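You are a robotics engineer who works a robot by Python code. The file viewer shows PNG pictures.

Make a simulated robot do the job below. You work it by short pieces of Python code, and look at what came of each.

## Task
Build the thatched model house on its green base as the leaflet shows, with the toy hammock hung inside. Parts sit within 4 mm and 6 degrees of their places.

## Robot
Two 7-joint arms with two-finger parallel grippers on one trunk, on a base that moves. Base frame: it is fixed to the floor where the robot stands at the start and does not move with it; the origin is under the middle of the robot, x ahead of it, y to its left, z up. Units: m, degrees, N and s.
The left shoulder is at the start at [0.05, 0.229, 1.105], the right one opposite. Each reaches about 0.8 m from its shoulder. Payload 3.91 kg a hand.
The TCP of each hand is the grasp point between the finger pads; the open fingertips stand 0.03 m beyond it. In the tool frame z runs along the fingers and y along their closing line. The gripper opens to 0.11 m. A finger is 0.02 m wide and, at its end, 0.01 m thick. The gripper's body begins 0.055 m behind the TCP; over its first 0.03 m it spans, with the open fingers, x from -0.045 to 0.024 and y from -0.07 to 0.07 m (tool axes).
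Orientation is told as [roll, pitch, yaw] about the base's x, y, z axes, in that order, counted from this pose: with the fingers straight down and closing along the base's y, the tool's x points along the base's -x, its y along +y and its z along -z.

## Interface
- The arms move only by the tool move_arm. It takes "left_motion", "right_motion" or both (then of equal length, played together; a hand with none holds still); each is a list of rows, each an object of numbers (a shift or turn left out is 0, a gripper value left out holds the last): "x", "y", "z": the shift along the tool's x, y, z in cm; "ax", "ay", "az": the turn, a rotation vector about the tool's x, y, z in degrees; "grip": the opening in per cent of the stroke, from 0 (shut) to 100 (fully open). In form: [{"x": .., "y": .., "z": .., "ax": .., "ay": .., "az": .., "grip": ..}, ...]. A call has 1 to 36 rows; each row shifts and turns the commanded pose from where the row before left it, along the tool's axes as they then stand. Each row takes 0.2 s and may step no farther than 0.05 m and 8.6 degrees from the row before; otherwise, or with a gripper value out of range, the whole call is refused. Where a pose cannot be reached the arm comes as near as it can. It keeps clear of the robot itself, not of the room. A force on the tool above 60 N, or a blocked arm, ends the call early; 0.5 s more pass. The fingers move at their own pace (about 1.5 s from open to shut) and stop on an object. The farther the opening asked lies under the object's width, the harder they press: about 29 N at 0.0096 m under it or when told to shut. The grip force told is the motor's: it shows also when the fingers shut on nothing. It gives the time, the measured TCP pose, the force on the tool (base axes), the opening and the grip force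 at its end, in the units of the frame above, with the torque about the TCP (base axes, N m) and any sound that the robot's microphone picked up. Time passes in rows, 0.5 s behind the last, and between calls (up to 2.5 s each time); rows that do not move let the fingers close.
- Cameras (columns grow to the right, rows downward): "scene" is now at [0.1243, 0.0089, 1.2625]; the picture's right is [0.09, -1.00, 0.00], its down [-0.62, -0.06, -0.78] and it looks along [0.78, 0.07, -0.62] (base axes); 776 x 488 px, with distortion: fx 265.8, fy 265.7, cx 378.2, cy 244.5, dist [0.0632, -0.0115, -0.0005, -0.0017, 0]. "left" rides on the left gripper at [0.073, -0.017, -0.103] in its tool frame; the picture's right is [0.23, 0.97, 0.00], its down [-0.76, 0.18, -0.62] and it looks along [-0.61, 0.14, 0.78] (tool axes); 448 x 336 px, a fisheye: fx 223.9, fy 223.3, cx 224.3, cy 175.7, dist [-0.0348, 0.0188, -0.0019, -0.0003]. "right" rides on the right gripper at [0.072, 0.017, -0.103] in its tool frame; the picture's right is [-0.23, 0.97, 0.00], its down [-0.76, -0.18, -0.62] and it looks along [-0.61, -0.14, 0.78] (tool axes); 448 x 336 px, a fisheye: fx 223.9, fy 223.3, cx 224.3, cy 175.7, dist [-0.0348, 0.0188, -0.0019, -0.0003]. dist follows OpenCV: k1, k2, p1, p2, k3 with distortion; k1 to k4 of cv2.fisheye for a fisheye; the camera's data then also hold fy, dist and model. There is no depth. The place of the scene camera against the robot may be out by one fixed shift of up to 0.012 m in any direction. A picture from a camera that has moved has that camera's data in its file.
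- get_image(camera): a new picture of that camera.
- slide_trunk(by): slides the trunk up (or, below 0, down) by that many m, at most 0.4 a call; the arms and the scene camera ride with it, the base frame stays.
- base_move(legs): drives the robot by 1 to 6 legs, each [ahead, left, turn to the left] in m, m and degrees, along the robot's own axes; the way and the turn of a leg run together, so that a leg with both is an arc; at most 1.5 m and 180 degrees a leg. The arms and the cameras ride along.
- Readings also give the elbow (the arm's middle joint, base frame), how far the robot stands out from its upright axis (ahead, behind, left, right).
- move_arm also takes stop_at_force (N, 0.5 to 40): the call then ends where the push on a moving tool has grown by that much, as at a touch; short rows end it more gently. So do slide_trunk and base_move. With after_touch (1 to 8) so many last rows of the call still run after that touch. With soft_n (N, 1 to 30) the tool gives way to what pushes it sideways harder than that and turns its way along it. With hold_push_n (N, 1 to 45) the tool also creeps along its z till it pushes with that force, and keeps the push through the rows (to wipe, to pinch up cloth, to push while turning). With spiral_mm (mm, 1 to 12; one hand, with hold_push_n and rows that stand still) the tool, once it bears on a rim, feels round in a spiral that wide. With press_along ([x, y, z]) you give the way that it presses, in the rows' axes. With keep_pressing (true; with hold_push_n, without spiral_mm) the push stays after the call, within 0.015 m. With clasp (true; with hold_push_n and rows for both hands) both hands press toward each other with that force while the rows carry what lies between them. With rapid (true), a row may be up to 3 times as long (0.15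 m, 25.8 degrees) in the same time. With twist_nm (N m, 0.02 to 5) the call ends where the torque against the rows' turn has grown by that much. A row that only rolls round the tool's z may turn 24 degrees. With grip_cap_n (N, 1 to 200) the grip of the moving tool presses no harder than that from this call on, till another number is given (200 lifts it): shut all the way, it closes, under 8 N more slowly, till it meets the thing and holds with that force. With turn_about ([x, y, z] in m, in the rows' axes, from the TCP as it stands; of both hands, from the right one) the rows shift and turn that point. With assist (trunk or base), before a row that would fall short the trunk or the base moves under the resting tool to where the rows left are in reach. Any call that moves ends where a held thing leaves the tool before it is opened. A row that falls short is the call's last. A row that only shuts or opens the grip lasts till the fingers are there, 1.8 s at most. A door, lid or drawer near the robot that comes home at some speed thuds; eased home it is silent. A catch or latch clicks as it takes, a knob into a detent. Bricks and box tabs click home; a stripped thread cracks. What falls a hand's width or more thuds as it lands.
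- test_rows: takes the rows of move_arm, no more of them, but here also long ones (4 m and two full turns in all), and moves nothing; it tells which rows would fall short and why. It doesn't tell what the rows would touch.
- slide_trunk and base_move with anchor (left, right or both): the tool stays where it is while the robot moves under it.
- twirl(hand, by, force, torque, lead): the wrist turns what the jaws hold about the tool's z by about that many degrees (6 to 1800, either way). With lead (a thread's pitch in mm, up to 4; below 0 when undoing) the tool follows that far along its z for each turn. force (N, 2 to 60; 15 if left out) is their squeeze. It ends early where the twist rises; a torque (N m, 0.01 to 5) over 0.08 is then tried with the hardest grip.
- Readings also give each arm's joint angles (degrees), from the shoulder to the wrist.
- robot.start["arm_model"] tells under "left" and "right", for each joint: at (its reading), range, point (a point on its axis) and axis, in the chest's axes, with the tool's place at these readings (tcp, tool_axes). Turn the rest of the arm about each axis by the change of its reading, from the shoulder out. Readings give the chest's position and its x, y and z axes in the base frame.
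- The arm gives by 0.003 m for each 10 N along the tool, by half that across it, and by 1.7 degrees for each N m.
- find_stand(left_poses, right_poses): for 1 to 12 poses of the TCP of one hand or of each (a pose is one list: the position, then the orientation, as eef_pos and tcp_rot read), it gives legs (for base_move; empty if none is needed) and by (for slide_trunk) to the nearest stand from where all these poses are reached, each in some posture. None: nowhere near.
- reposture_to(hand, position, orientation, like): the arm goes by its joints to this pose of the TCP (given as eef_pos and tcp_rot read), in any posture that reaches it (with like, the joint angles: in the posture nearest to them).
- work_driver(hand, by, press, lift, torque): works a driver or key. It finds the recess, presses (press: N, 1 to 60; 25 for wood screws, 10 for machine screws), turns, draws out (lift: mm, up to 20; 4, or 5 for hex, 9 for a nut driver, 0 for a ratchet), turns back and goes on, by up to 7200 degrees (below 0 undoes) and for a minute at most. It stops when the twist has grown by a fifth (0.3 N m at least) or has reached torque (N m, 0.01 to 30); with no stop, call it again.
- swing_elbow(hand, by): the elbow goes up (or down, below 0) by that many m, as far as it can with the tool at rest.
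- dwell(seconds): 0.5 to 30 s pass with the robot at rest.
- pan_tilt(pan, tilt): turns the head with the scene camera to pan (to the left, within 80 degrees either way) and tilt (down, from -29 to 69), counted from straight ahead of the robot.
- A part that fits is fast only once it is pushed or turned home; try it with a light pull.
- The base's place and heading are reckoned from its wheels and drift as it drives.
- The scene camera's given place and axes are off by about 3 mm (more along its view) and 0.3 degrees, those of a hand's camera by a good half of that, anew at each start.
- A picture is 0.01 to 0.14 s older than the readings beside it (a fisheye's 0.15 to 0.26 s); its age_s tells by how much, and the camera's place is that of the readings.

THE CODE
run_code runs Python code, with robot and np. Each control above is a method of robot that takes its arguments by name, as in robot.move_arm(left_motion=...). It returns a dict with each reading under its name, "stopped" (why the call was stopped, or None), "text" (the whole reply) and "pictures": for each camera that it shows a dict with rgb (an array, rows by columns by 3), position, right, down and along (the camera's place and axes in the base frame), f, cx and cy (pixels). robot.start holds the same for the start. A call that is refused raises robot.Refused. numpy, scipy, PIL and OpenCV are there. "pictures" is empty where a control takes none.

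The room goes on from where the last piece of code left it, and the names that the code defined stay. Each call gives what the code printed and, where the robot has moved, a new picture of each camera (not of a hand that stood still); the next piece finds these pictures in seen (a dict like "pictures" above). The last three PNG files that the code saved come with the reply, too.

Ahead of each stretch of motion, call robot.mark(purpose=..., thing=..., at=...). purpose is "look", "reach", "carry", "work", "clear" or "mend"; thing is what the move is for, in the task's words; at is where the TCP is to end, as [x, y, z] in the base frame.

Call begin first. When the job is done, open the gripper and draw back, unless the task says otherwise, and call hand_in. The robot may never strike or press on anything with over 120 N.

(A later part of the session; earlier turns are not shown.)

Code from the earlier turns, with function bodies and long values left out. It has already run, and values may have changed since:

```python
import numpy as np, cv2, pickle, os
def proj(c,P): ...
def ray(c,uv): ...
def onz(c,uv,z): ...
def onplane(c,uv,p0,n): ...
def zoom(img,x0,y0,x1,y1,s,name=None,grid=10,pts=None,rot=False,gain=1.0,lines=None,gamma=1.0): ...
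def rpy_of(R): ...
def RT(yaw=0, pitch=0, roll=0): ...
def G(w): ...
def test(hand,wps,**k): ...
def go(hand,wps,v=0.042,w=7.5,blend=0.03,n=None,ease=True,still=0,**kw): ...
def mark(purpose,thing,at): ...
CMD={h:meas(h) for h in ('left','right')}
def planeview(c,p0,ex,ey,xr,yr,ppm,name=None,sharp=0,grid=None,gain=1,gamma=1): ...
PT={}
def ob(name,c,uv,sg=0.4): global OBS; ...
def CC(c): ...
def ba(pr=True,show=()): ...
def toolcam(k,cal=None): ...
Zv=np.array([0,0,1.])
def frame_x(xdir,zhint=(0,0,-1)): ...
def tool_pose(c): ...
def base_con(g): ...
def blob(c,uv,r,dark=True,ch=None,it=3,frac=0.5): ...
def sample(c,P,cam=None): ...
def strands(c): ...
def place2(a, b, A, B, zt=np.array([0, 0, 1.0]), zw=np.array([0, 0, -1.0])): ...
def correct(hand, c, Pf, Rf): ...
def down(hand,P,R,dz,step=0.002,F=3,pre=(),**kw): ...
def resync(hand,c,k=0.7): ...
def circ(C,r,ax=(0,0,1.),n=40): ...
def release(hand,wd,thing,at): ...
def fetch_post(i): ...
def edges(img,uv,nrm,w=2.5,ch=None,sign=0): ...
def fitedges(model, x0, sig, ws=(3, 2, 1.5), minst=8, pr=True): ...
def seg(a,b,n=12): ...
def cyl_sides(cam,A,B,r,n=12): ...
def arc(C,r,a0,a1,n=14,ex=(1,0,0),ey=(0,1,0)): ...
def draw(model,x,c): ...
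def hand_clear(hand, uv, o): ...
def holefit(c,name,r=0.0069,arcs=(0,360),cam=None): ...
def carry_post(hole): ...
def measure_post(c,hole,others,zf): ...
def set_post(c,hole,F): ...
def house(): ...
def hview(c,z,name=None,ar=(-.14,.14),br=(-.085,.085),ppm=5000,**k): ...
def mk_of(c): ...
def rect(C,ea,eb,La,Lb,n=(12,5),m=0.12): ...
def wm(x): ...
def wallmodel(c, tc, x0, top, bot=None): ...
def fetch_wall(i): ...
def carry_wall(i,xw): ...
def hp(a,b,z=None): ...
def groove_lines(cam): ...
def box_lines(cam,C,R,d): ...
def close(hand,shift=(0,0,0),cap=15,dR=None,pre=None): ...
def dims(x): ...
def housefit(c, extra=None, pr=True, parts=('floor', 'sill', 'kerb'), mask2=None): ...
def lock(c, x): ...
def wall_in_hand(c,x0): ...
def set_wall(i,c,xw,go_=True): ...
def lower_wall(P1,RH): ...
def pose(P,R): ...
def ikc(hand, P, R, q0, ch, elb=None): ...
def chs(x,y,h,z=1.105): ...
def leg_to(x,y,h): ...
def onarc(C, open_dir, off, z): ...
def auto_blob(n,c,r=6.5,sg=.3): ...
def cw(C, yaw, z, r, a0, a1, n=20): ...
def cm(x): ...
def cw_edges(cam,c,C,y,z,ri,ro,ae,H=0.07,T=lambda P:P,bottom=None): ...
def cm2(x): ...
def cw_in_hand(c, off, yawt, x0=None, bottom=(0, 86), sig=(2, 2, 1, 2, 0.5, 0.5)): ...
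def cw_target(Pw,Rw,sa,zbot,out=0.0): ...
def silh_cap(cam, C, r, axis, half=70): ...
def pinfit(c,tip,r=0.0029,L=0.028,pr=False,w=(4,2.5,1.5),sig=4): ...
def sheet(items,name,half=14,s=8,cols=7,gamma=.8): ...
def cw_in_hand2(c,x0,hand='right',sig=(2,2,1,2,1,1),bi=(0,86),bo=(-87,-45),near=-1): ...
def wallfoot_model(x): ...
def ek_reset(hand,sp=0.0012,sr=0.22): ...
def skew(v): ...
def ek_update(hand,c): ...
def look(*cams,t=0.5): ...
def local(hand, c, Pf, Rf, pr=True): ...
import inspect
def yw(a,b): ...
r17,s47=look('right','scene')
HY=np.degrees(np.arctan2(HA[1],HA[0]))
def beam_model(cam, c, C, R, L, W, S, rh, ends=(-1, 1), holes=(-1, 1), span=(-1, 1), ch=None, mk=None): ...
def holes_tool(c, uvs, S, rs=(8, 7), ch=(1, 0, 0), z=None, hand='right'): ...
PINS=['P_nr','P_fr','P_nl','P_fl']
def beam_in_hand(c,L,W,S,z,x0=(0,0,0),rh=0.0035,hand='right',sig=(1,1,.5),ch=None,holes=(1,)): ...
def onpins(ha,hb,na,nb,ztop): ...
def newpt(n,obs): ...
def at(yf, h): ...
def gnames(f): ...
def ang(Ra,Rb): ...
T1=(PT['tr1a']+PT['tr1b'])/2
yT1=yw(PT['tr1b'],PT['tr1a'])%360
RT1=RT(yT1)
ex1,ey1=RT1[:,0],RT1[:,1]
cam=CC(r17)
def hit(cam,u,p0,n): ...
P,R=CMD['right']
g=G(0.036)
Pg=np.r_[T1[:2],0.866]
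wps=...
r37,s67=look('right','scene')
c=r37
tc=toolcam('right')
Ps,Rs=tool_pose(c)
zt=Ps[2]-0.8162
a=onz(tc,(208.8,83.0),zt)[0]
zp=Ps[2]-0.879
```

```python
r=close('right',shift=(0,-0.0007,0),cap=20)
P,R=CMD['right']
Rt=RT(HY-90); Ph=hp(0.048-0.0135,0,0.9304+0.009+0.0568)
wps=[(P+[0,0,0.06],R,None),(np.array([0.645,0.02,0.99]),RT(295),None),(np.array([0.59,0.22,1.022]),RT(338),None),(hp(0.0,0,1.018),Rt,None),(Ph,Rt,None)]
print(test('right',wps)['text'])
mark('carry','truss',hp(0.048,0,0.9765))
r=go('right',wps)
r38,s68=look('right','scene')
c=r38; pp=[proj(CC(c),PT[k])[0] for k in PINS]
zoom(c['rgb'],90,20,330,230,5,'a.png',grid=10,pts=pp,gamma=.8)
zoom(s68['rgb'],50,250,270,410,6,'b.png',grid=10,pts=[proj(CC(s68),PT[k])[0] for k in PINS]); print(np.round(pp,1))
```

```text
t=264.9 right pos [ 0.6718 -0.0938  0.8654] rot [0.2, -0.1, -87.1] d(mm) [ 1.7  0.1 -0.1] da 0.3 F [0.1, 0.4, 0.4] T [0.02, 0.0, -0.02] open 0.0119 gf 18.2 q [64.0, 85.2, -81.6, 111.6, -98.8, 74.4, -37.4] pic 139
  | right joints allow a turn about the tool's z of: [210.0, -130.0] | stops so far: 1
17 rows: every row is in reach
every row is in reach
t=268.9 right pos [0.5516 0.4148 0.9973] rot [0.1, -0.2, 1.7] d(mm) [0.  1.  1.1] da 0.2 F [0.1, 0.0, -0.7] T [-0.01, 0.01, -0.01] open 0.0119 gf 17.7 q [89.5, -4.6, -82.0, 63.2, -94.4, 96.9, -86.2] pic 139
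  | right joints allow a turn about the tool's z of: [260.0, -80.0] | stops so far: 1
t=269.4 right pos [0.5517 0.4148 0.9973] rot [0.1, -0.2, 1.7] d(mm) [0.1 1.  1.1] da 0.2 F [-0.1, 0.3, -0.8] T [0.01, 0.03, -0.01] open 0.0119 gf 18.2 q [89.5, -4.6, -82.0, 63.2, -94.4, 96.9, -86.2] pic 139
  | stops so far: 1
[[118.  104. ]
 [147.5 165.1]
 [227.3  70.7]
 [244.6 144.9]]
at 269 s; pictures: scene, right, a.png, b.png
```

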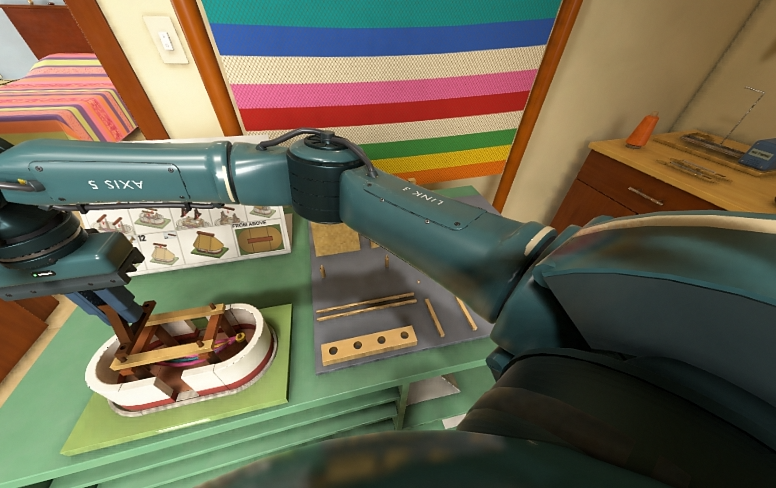

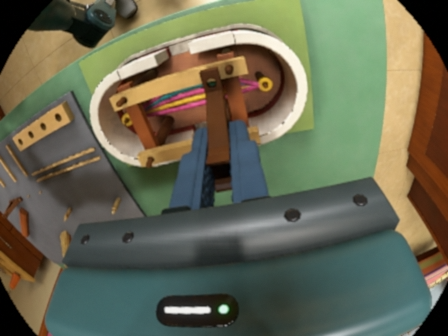

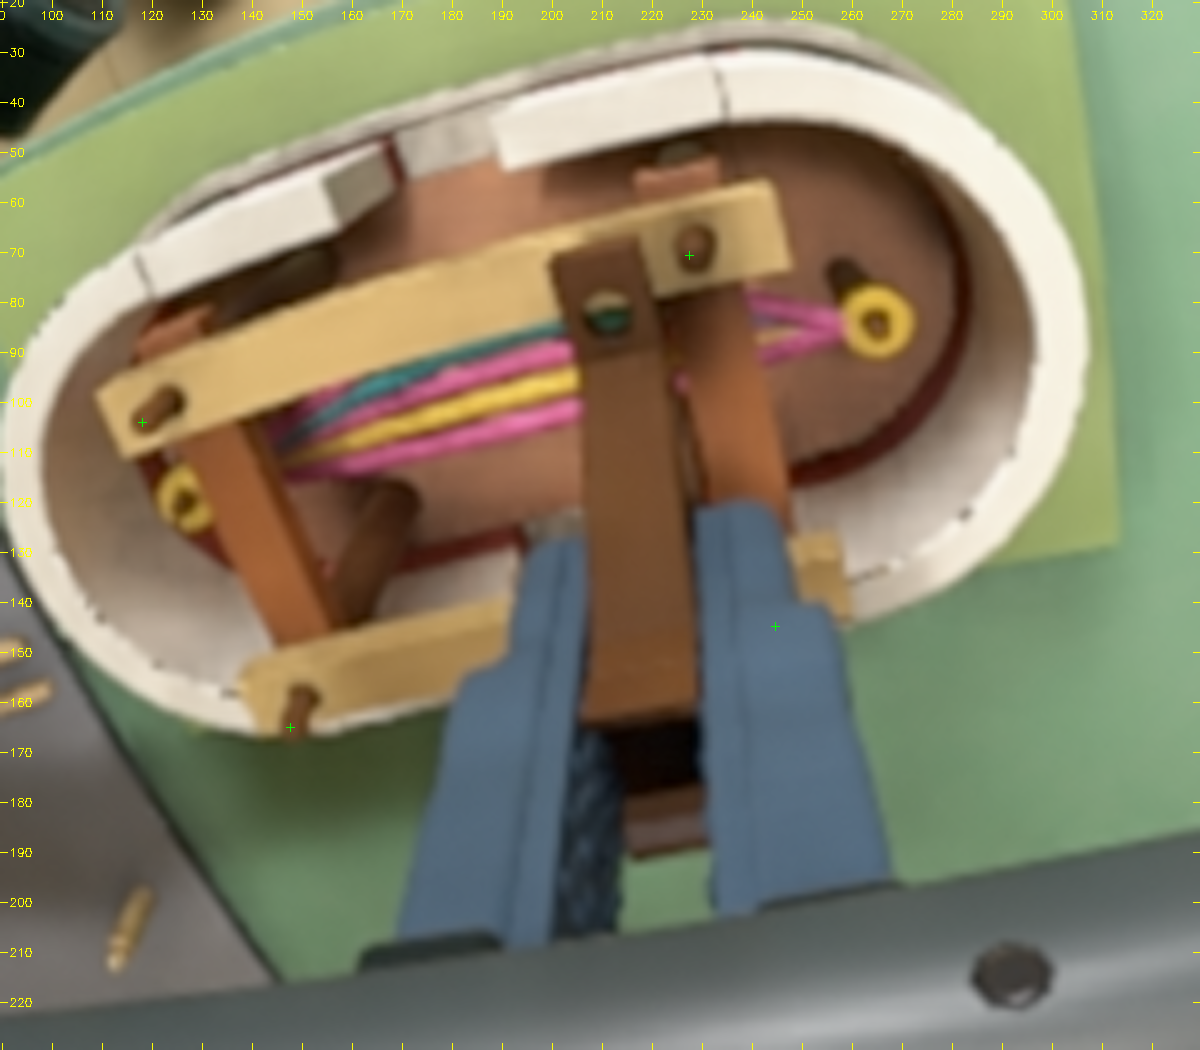

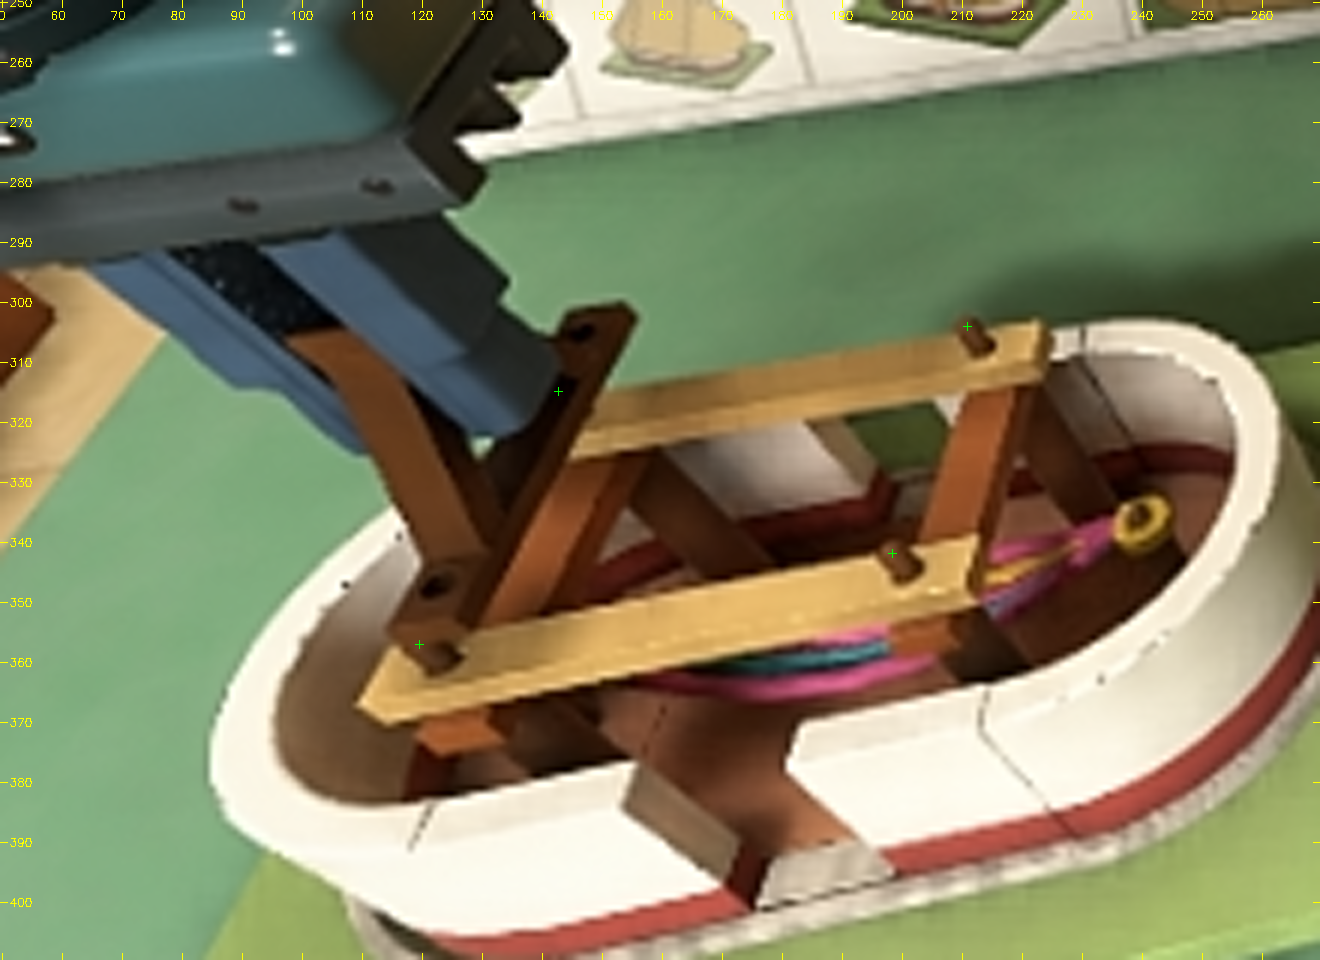

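```python
zoom(c['rgb'],195,55,245,98,22,'a.png',grid=5,pts=pp,gamma=0.6)
zoom(c['rgb'],105,90,160,175,12,'b.png',grid=5,pts=pp,gamma=0.7);
```

```text
at 269 s; pictures: a.png, b.png
```

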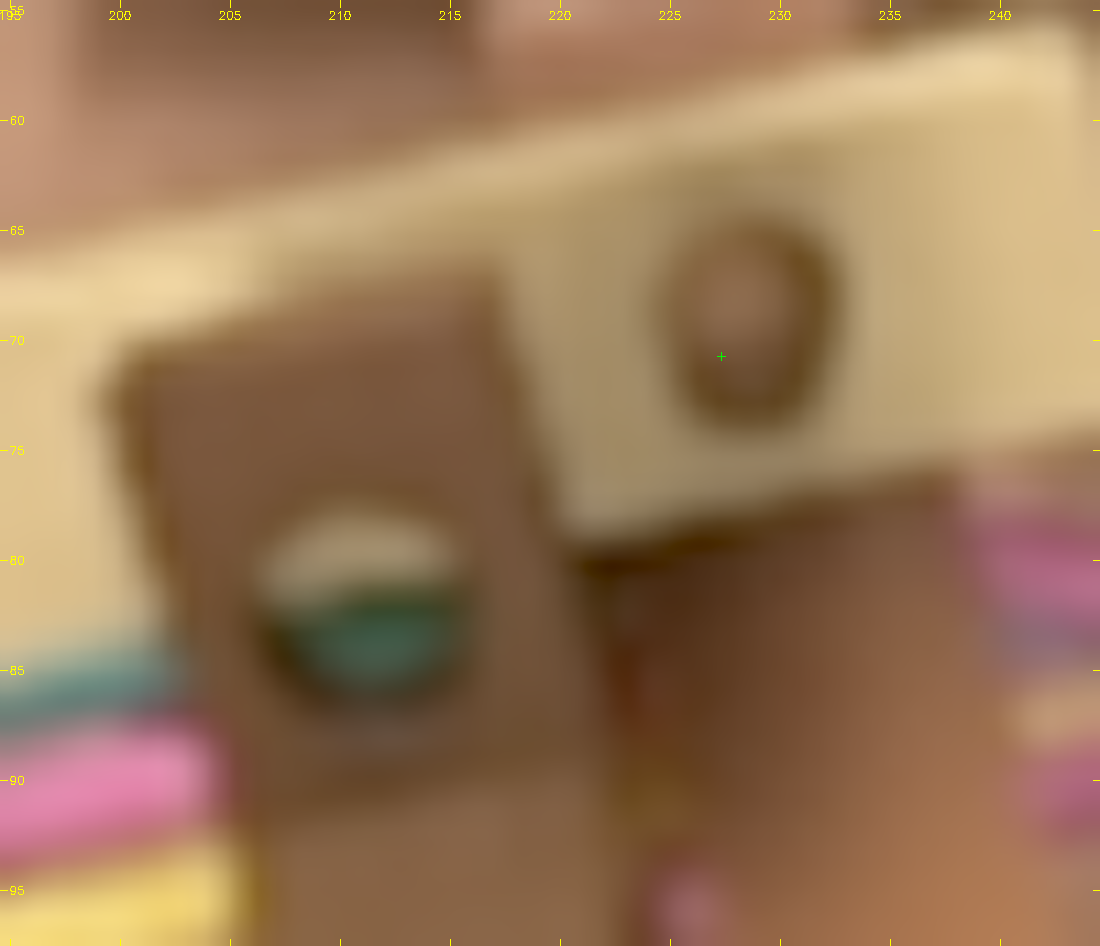

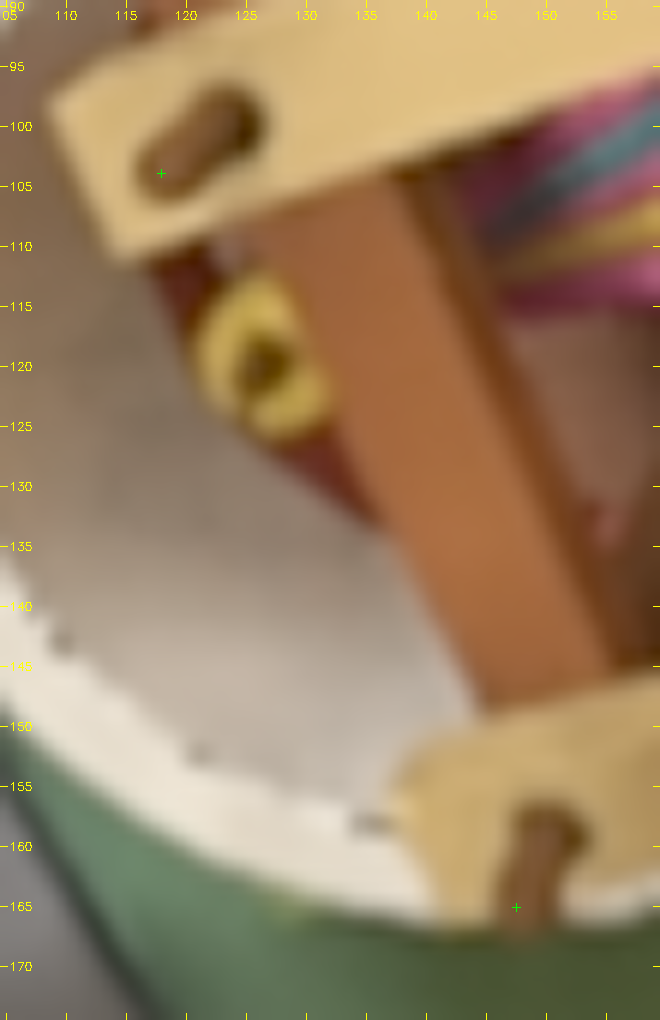

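```python
ob('P_nl',c,(228.6,70.9),.4); ob('P_nr',c,(118.6,103.3),.4); ob('P_fr',c,(148.6,164.9),.5)
ba(pr=False)
tc=toolcam('right'); zt=0.0488
a=onz(tc,(211.2,82.4),zt)[0]; print(a*1e3)
Ps,Rs=tool_pose(c); print([ (Rs.T@(PT[k]-Ps)*1e3).round(1) for k in ('P_nl','P_fl')])
ha=np.array([a[0],a[1],zt]); hb=np.array([a[0]-0.068,a[1],zt])
Pf,Rf=onpins(ha,hb,'P_nl','P_fl',0.9303+0.008+0.005)
print(Pf,rpy_of(Rf),Ps)
P,R=local('right',c,Pf,Rf)
P0=CMD['right'][0]
r=down('right',P,R,0.022,step=0.003,F=3,pre=[((P+P0)/2+0.001*Zv,R,None),(P,R,None)])
r39,s69=look('right','scene')
zoom(r39['rgb'],90,20,330,230,5,'a.png',grid=10,pts=[proj(CC(r39),PT[k])[0] for k in PINS],gamma=.8)
zoom(s69['rgb'],50,250,270,410,6,'b.png',grid=10,pts=[proj(CC(s69),PT[k])[0] for k in PINS]);
```

```text
[33.8782  0.268  48.8   ]
[array([35.9, 13.2, 66.7]), array([-32.6,  13.5,  67.4])]
[0.5502 0.4268 0.9921] [0.     0.     1.7876] [0.5517 0.4137 0.9973]
move by [-1.5 13.1 -5.2] turn [-0.05  0.55  0.26]
t=272.0 right pos [0.5506 0.4274 0.9763] rot [0.2, 0.3, 2.1] d(mm) [0. 0. 0.] da 0.0 F [-0.4, -1.0, 1.3] T [-0.01, -0.05, -0.02] open 0.0119 gf 17.7 q [87.8, -7.4, -83.2, 58.4, -95.2, 94.7, -88.5] pic 141
STOPPED stopped in row 10 (right hand): the force on the tool changed by as much as was asked; the commanded pose now lies on the row's line, as far along as the tool got
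  | right joints allow a turn about the tool's z of: [260.0, -80.0] | stops so far: 1 | stopped in row 10 (right hand): the force on the tool changed by as much as was asked; the commanded pose now lies on the row's line, as far along as the tool got
t=272.5 right pos [0.5507 0.4274 0.9763] rot [0.2, 0.3, 2.1] d(mm) [0.5 0.4 0. ] da 0.3 F [0.4, -1.0, 1.6] T [0.0, -0.06, -0.02] open 0.0119 gf 17.9 q [87.8, -7.4, -83.2, 58.4, -95.2, 94.7, -88.5] pic 141
  | stops so far: 1
at 273 s; pictures: scene, right, a.png, b.png
```

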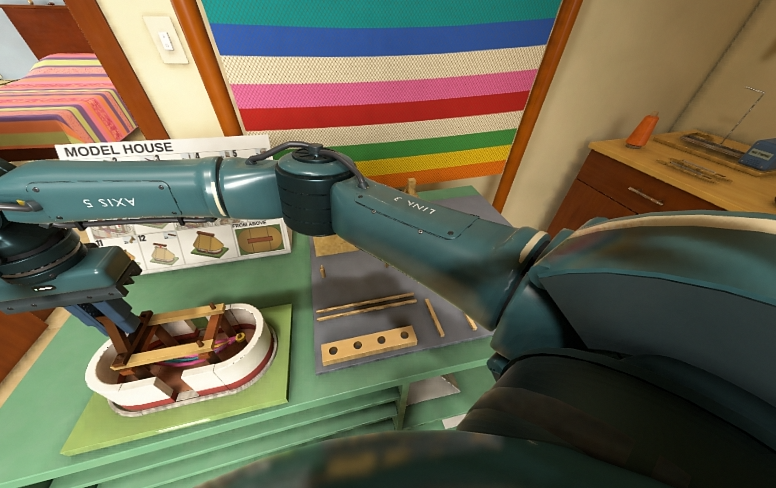

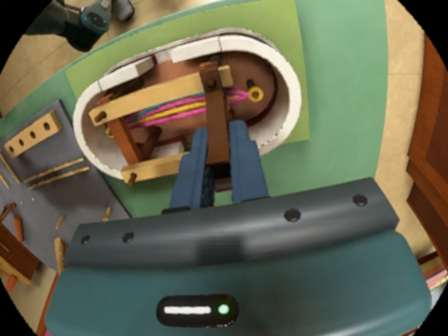

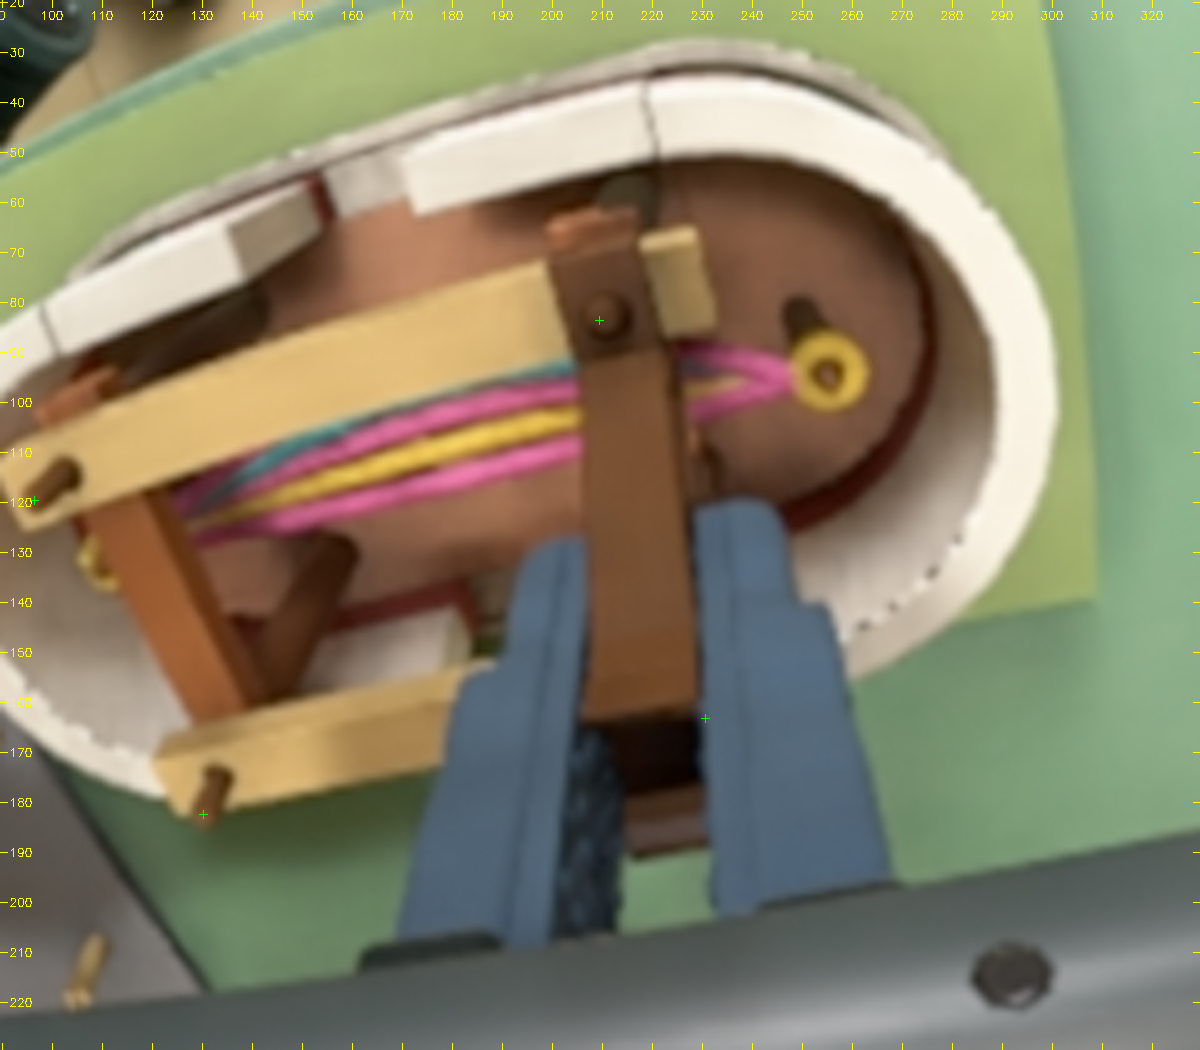

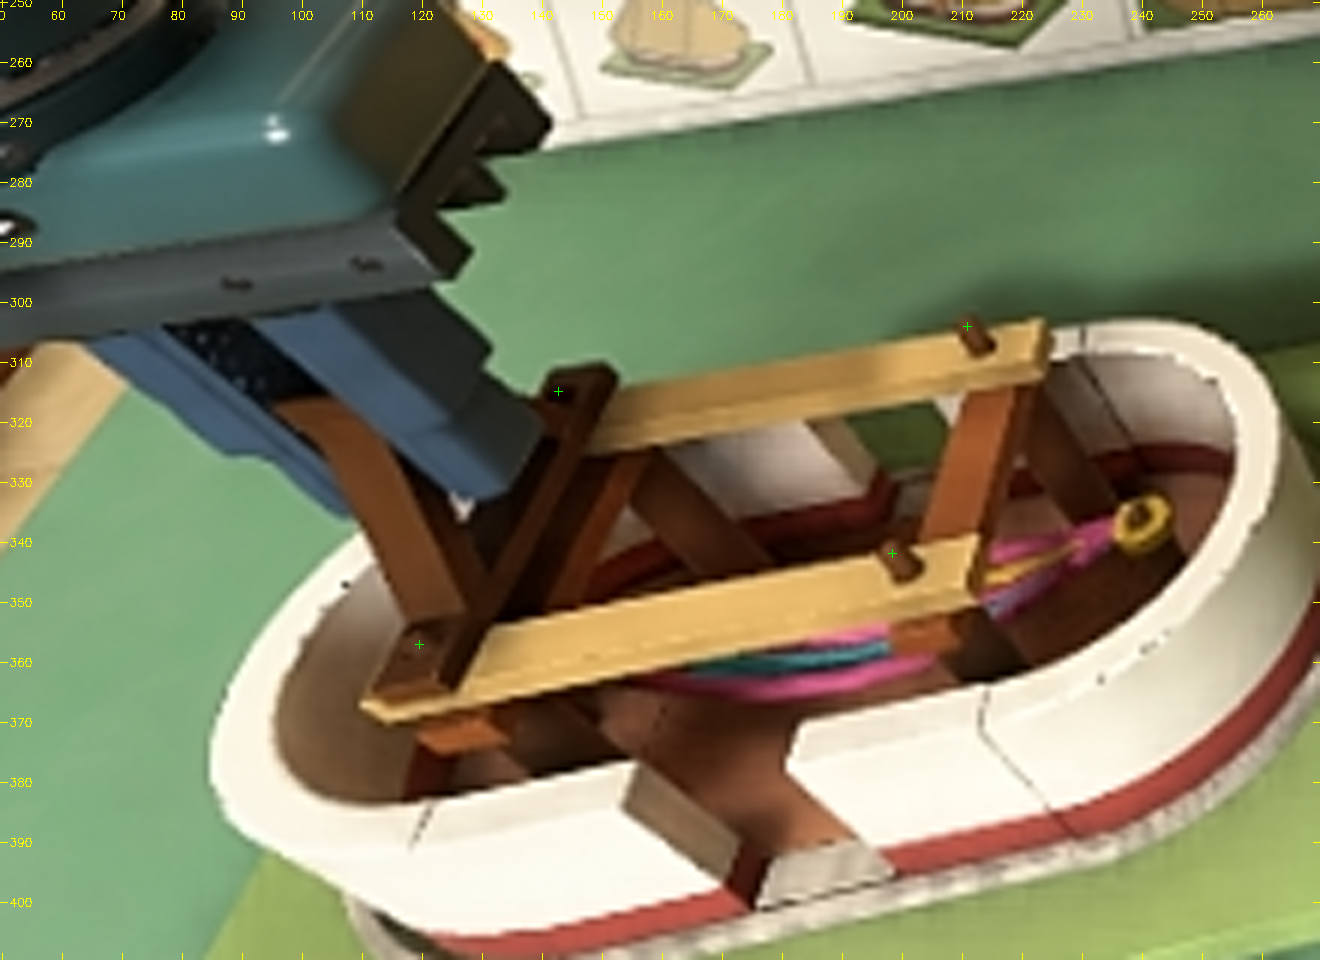

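```python
P,R=CMD['right']
T2=(PT['tr2a']+PT['tr2b'])/2; yT2=yw(PT['tr2b'],PT['tr2a'])%360; RT2=RT(yT2); print(T2,yT2)
g=G(0.034)
Pg=np.r_[T2[:2],0.866]
wps=[(np.r_[P[:2],1.047],R,G(0.03)),(np.array([0.585,0.22,1.045]),RT(340),g),(np.array([0.65,-0.04,0.99]),RT(295),g),(np.r_[T2[:2]+[-0.003,0.025],0.945],RT2,g),(np.r_[T2[:2],0.91],RT2,g),(Pg,RT2,g)]
print(test('right',wps)['text'])
release('right',0.03,'truss',np.r_[P[:2],1.04])
mark('reach','truss',Pg)
r=go('right',wps,blend=0.02)
r40,s70=look('right','scene')
c=r40
zoom(c['rgb'],130,20,330,230,5,'a.png',grid=10,pts=[proj(CC(c),PT[k])[0] for k in ['tr2a','tr2b']],gamma=.7)
zoom(s70['rgb'],75,270,295,435,6,'b.png',grid=10,pts=[proj(CC(s70),PT[k])[0] for k in PINS]);
```

```text
[ 0.6776 -0.2186  0.8165] 273.00946842395865
21 rows: every row is in reach
every row is in reach
t=278.0 right pos [ 0.6784 -0.2196  0.8636] rot [-0.1, 0.2, -87.0] d(mm) [ 0.8 -1.  -2.4] da 0.2 F [-0.2, -0.4, -0.1] T [-0.03, -0.01, 0.0] open 0.0339 gf 0.0 q [70.0, 98.8, -90.6, 103.1, -91.5, 69.4, -60.4] pic 143
  | right joints allow a turn about the tool's z of: [230.0, -110.0] | stops so far: 1
t=278.5 right pos [ 0.6783 -0.2195  0.8636] rot [0.0, 0.2, -87.0] d(mm) [ 0.7 -0.9 -2.4] da 0.2 F [1.4, -0.1, 0.5] T [-0.03, 0.01, 0.01] open 0.0339 gf 0.0 q [70.0, 98.9, -90.6, 103.1, -91.5, 69.4, -60.4] pic 143
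  | stops so far: 1
at 278 s; pictures: scene, right, a.png, b.png
```

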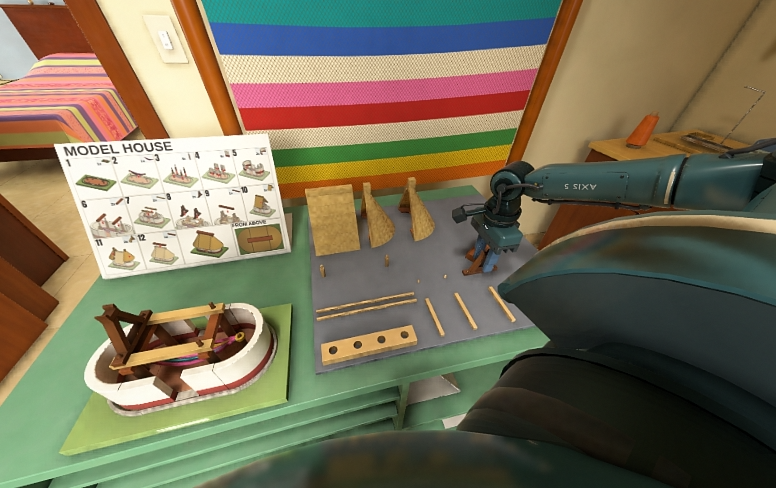

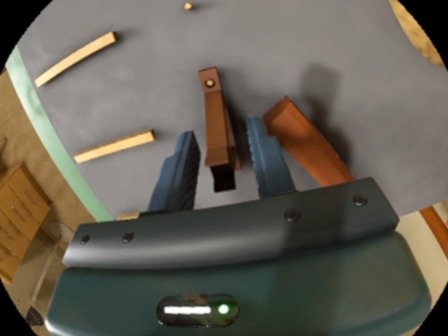

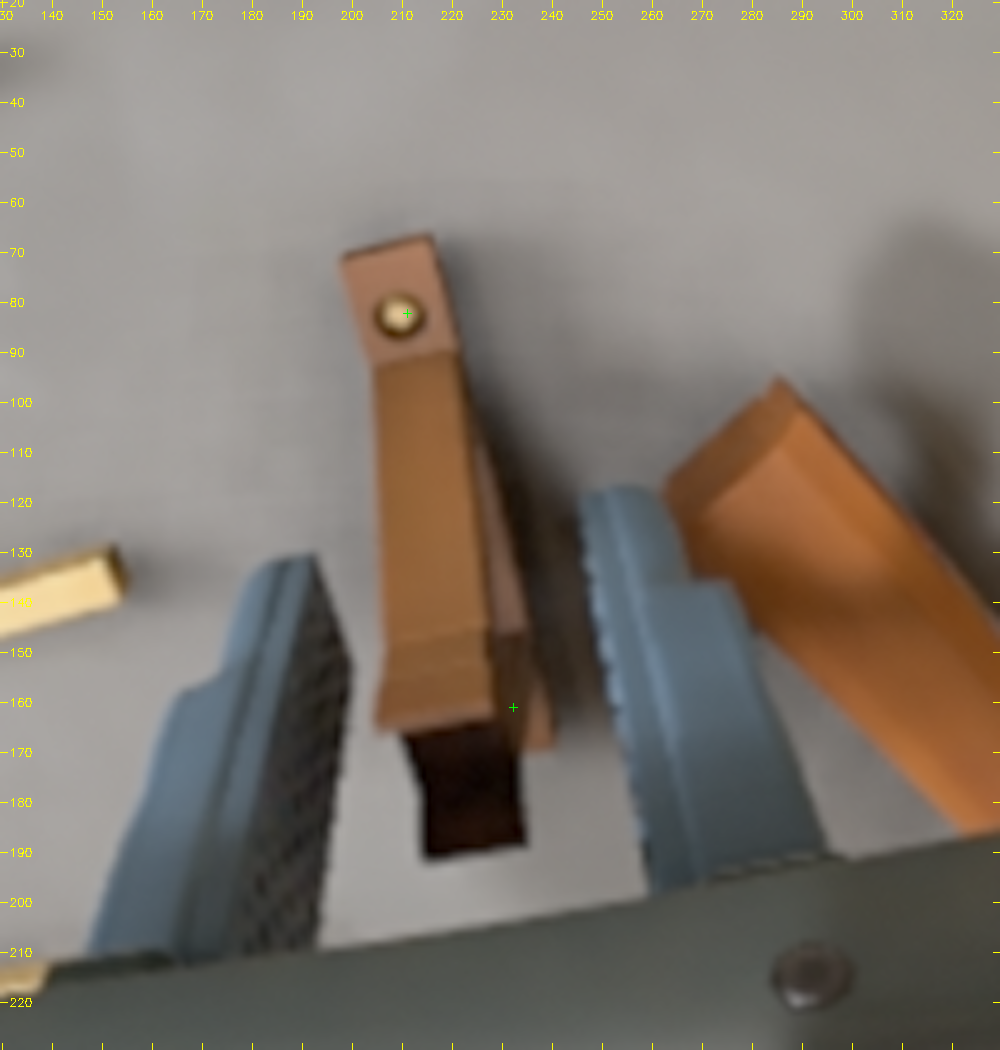

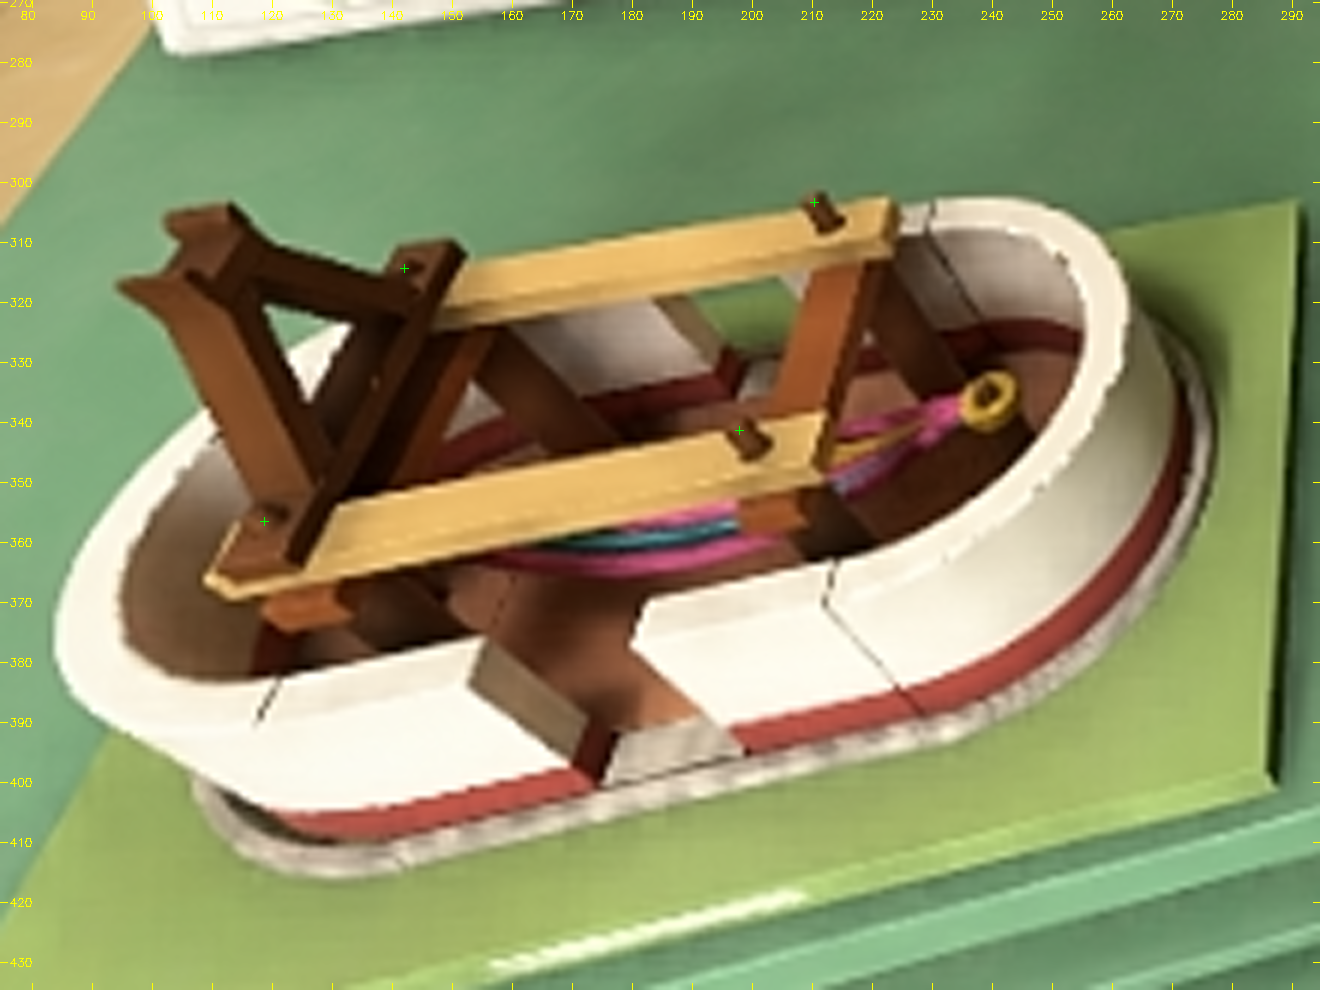

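```python
r=close('right',shift=(0,-0.0005,0),cap=20)
P,R=CMD['right']
Rt=RT(HY-90); Ph=hp(-0.048-0.0135,0,0.9304+0.009+0.0568)
wps=[(P+[0,0,0.06],R,None),(np.array([0.66,-0.10,0.985]),RT(292),None),(np.array([0.605,0.12,1.018]),RT(335),None),(hp(-0.10,0,1.015),Rt,None),(Ph,Rt,None)]
print(test('right',wps)['text'])
mark('carry','truss',hp(-0.048,0,0.9765))
r=go('right',wps)
r41,s71=look('right','scene')
c=r41; pp=[proj(CC(c),PT[k])[0] for k in PINS]
zoom(c['rgb'],140,10,400,220,5,'a.png',grid=10,pts=pp,gamma=.8)
zoom(c['rgb'],195,55,245,98,22,'b.png',grid=5,pts=pp,gamma=0.6); print(np.round(pp,1))
```

```text
t=279.7 right pos [ 0.6773 -0.2186  0.8648] rot [0.0, 0.2, -86.9] d(mm) [ 0.4  0.1 -0.1] da 0.2 F [0.5, 0.8, -0.3] T [0.0, 0.0, -0.04] open 0.012 gf 17.3 q [70.0, 99.0, -90.6, 103.4, -91.5, 69.4, -60.3] pic 145
  | right joints allow a turn about the tool's z of: [230.0, -110.0] | stops so far: 1
17 rows: every row is in reach
every row is in reach
t=283.6 right pos [0.5546 0.3187 0.9978] rot [0.1, 0.0, 1.8] d(mm) [0.1 0.8 1.6] da 0.1 F [-0.3, -0.2, -1.3] T [0.0, 0.03, -0.01] open 0.012 gf 17.3 q [86.6, 14.2, -80.3, 90.2, -93.4, 98.7, -78.4] pic 145
  | right joints allow a turn about the tool's z of: [250.0, -90.0] | stops so far: 1
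t=284.1 right pos [0.5544 0.3185 0.998 ] rot [0.1, 0.0, 1.9] d(mm) [-0.1  0.6  1.8] da 0.2 F [-0.3, -0.2, 0.0] T [-0.01, 0.01, -0.02] open 0.012 gf 17.0 q [86.6, 14.2, -80.3, 90.2, -93.3, 98.8, -78.4] pic 145
  | stops so far: 1
[[228.8  71.9]
 [245.6 145.6]
 [344.7  57.5]
 [344.4 129.5]]
at 284 s; pictures: scene, right, a.png, b.png
```

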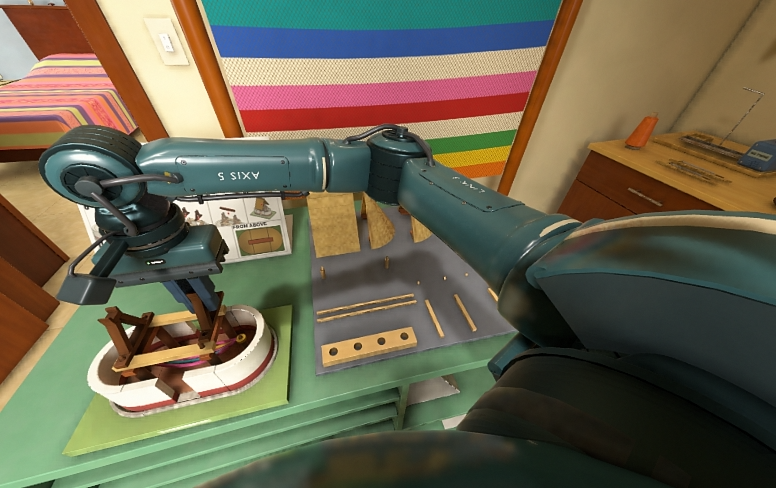

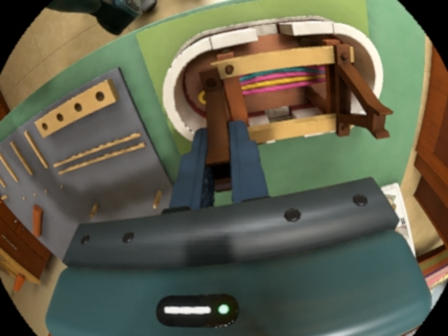

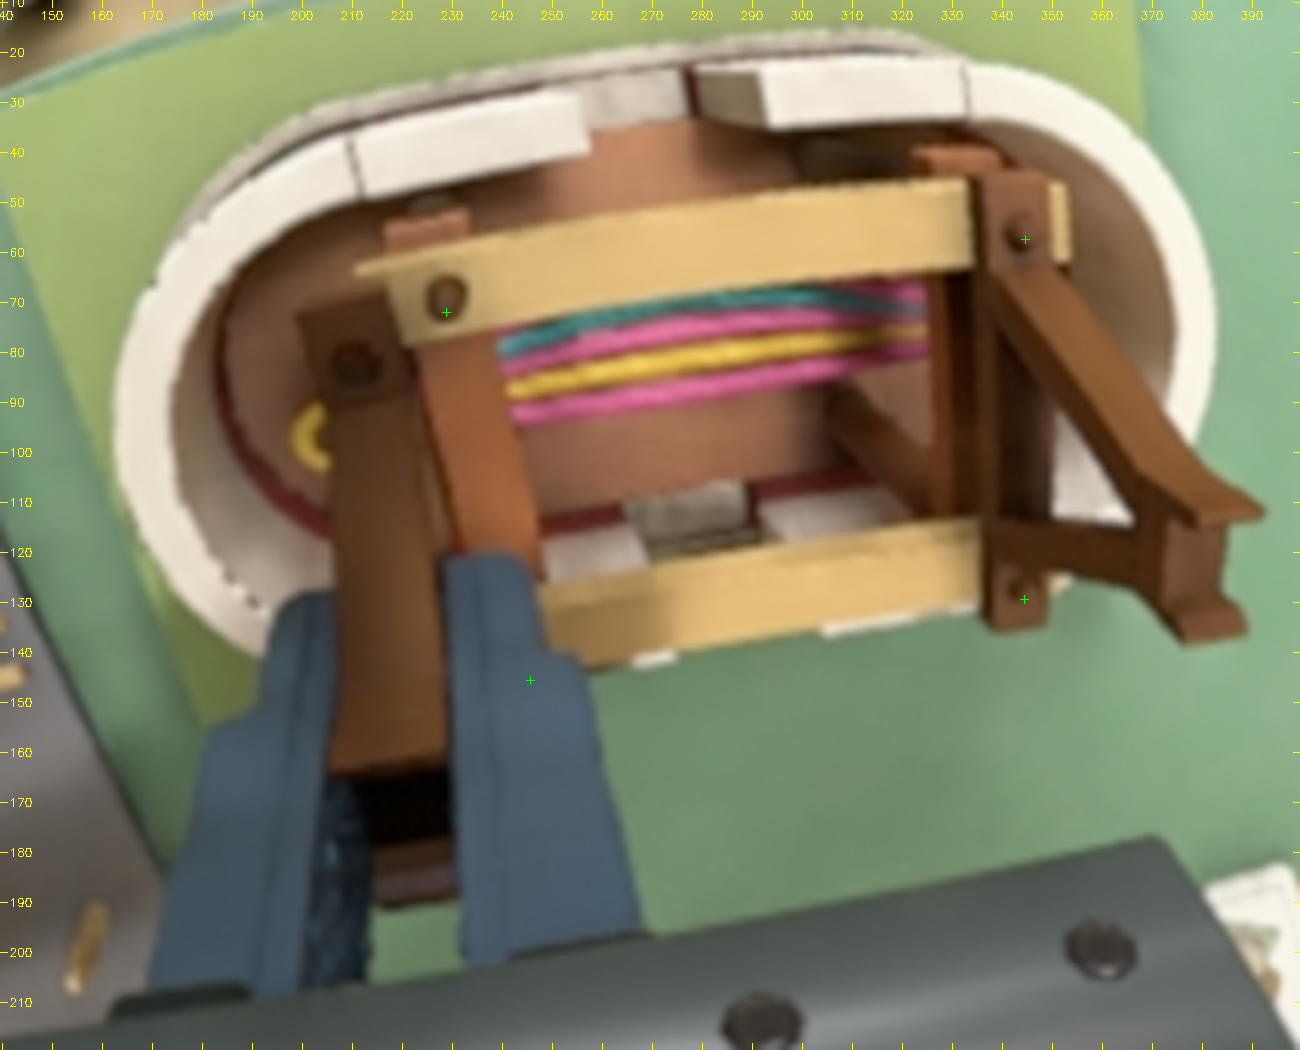

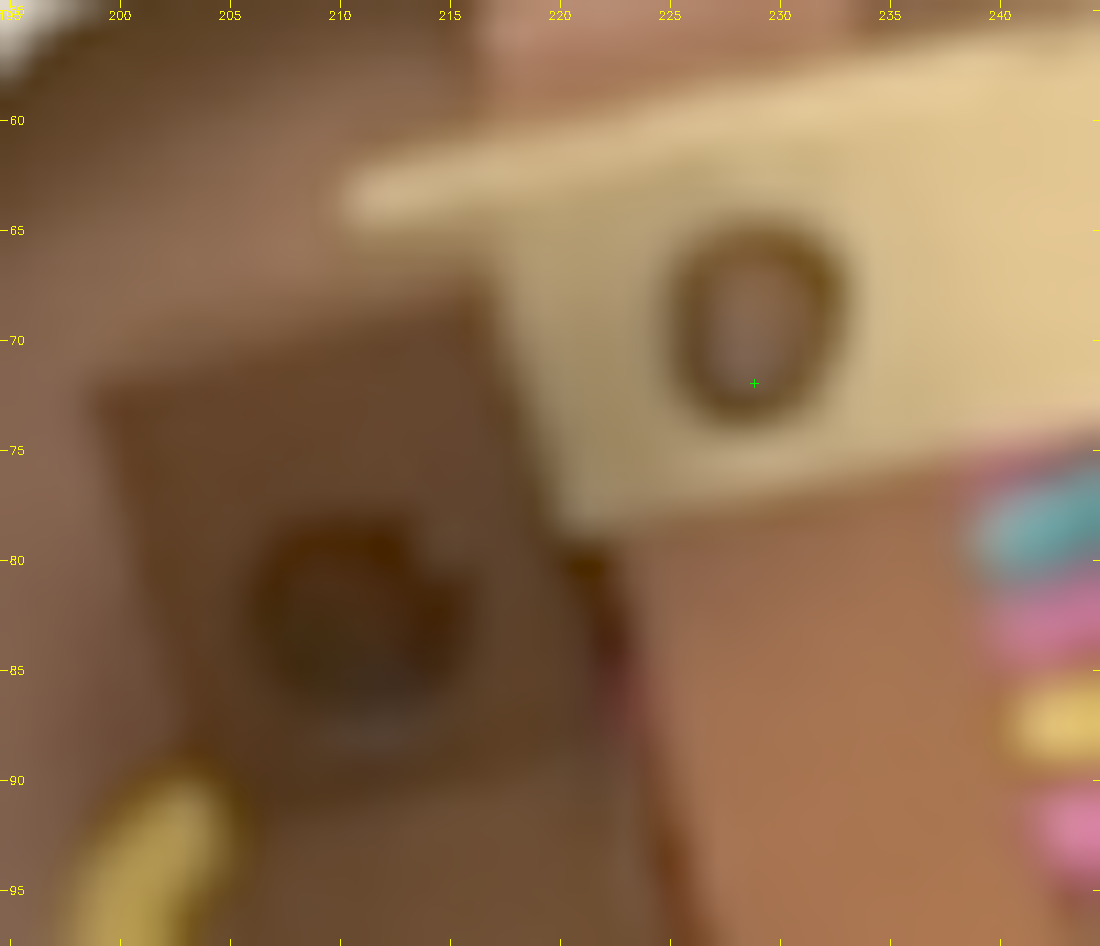

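```python
ob('P_nr',c,(228.6,70.8),.4); ob('P_nl',c,(344.4,56.8),.8); ob('P_fl',c,(344.3,128.7),.8)
for n in ['ft1','ft2','ft3']: auto_blob(n,c,r=6,sg=.4)
ba(pr=False)
tc=toolcam('right'); zt=0.0488
a=onz(tc,(210.8,82.5),zt)[0]; print(a*1e3)
Ps,Rs=tool_pose(c); print([ (Rs.T@(PT[k]-Ps)*1e3).round(1) for k in ('P_nr','P_fr')])
ha=np.array([a[0],a[1],zt]); hb=np.array([a[0]-0.068,a[1],zt])
Pf,Rf=onpins(ha,hb,'P_nr','P_fr',0.9303+0.008+0.005)
print(Pf,rpy_of(Rf),Ps)
P,R=local('right',c,Pf,Rf)
P0=CMD['right'][0]
r=down('right',P,R,0.022,step=0.003,F=3,pre=[((P+P0)/2+0.001*Zv,R,None),(P,R,None)])
r42,s72_=look('right','scene')
zoom(r42['rgb'],140,10,400,220,5,'a.png',grid=10,pts=[proj(CC(r42),PT[k])[0] for k in PINS],gamma=.8)
zoom(s72_['rgb'],70,260,290,410,6,'b.png',grid=10,pts=[proj(CC(s72_),PT[k])[0] for k in PINS]);
```

```text
ft1 147 [-0.3 -0.4] 4.5
ft2 147 [-0.3 -0.4] 4.0
ft3 147 [-0.1 -0.3] 3.7
[33.8284 -0.0244 48.8   ]
[array([35.6, 13.2, 66.3]), array([-32.2,  13.5,  66.4])]
[0.5529 0.3315 0.9921] [0.     0.     1.9841] [0.5549 0.3182 0.9966]
move by [-2.  13.3 -4.5] turn [0.02 0.19 0.21]
t=286.8 right pos [0.5525 0.3318 0.9758] rot [0.1, 0.0, 1.8] d(mm) [0. 0. 0.] da 0.0 F [0.2, -0.8, 0.5] T [-0.02, 0.06, 0.0] open 0.012 gf 17.2 q [85.0, 11.8, -82.0, 87.4, -95.3, 96.6, -78.9] pic 147
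STOPPED stopped in row 10 (right hand): the force on the tool changed by as much as was asked; the commanded pose now lies on the row's line, as far along as the tool got
  | right joints allow a turn about the tool's z of: [250.0, -90.0] | stops so far: 1 | stopped in row 10 (right hand): the force on the tool changed by as much as was asked; the commanded pose now lies on the row's line, as far along as the tool got
t=287.3 right pos [0.5524 0.3319 0.9758] rot [0.1, 0.0, 1.8] d(mm) [-0.   0.7  0. ] da 0.3 F [-0.4, 0.3, 0.5] T [-0.01, 0.02, 0.01] open 0.012 gf 17.6 q [85.0, 11.8, -82.0, 87.4, -95.3, 96.6, -78.9] pic 147
  | stops so far: 1
at 287 s; pictures: scene, right, a.png, b.png
```

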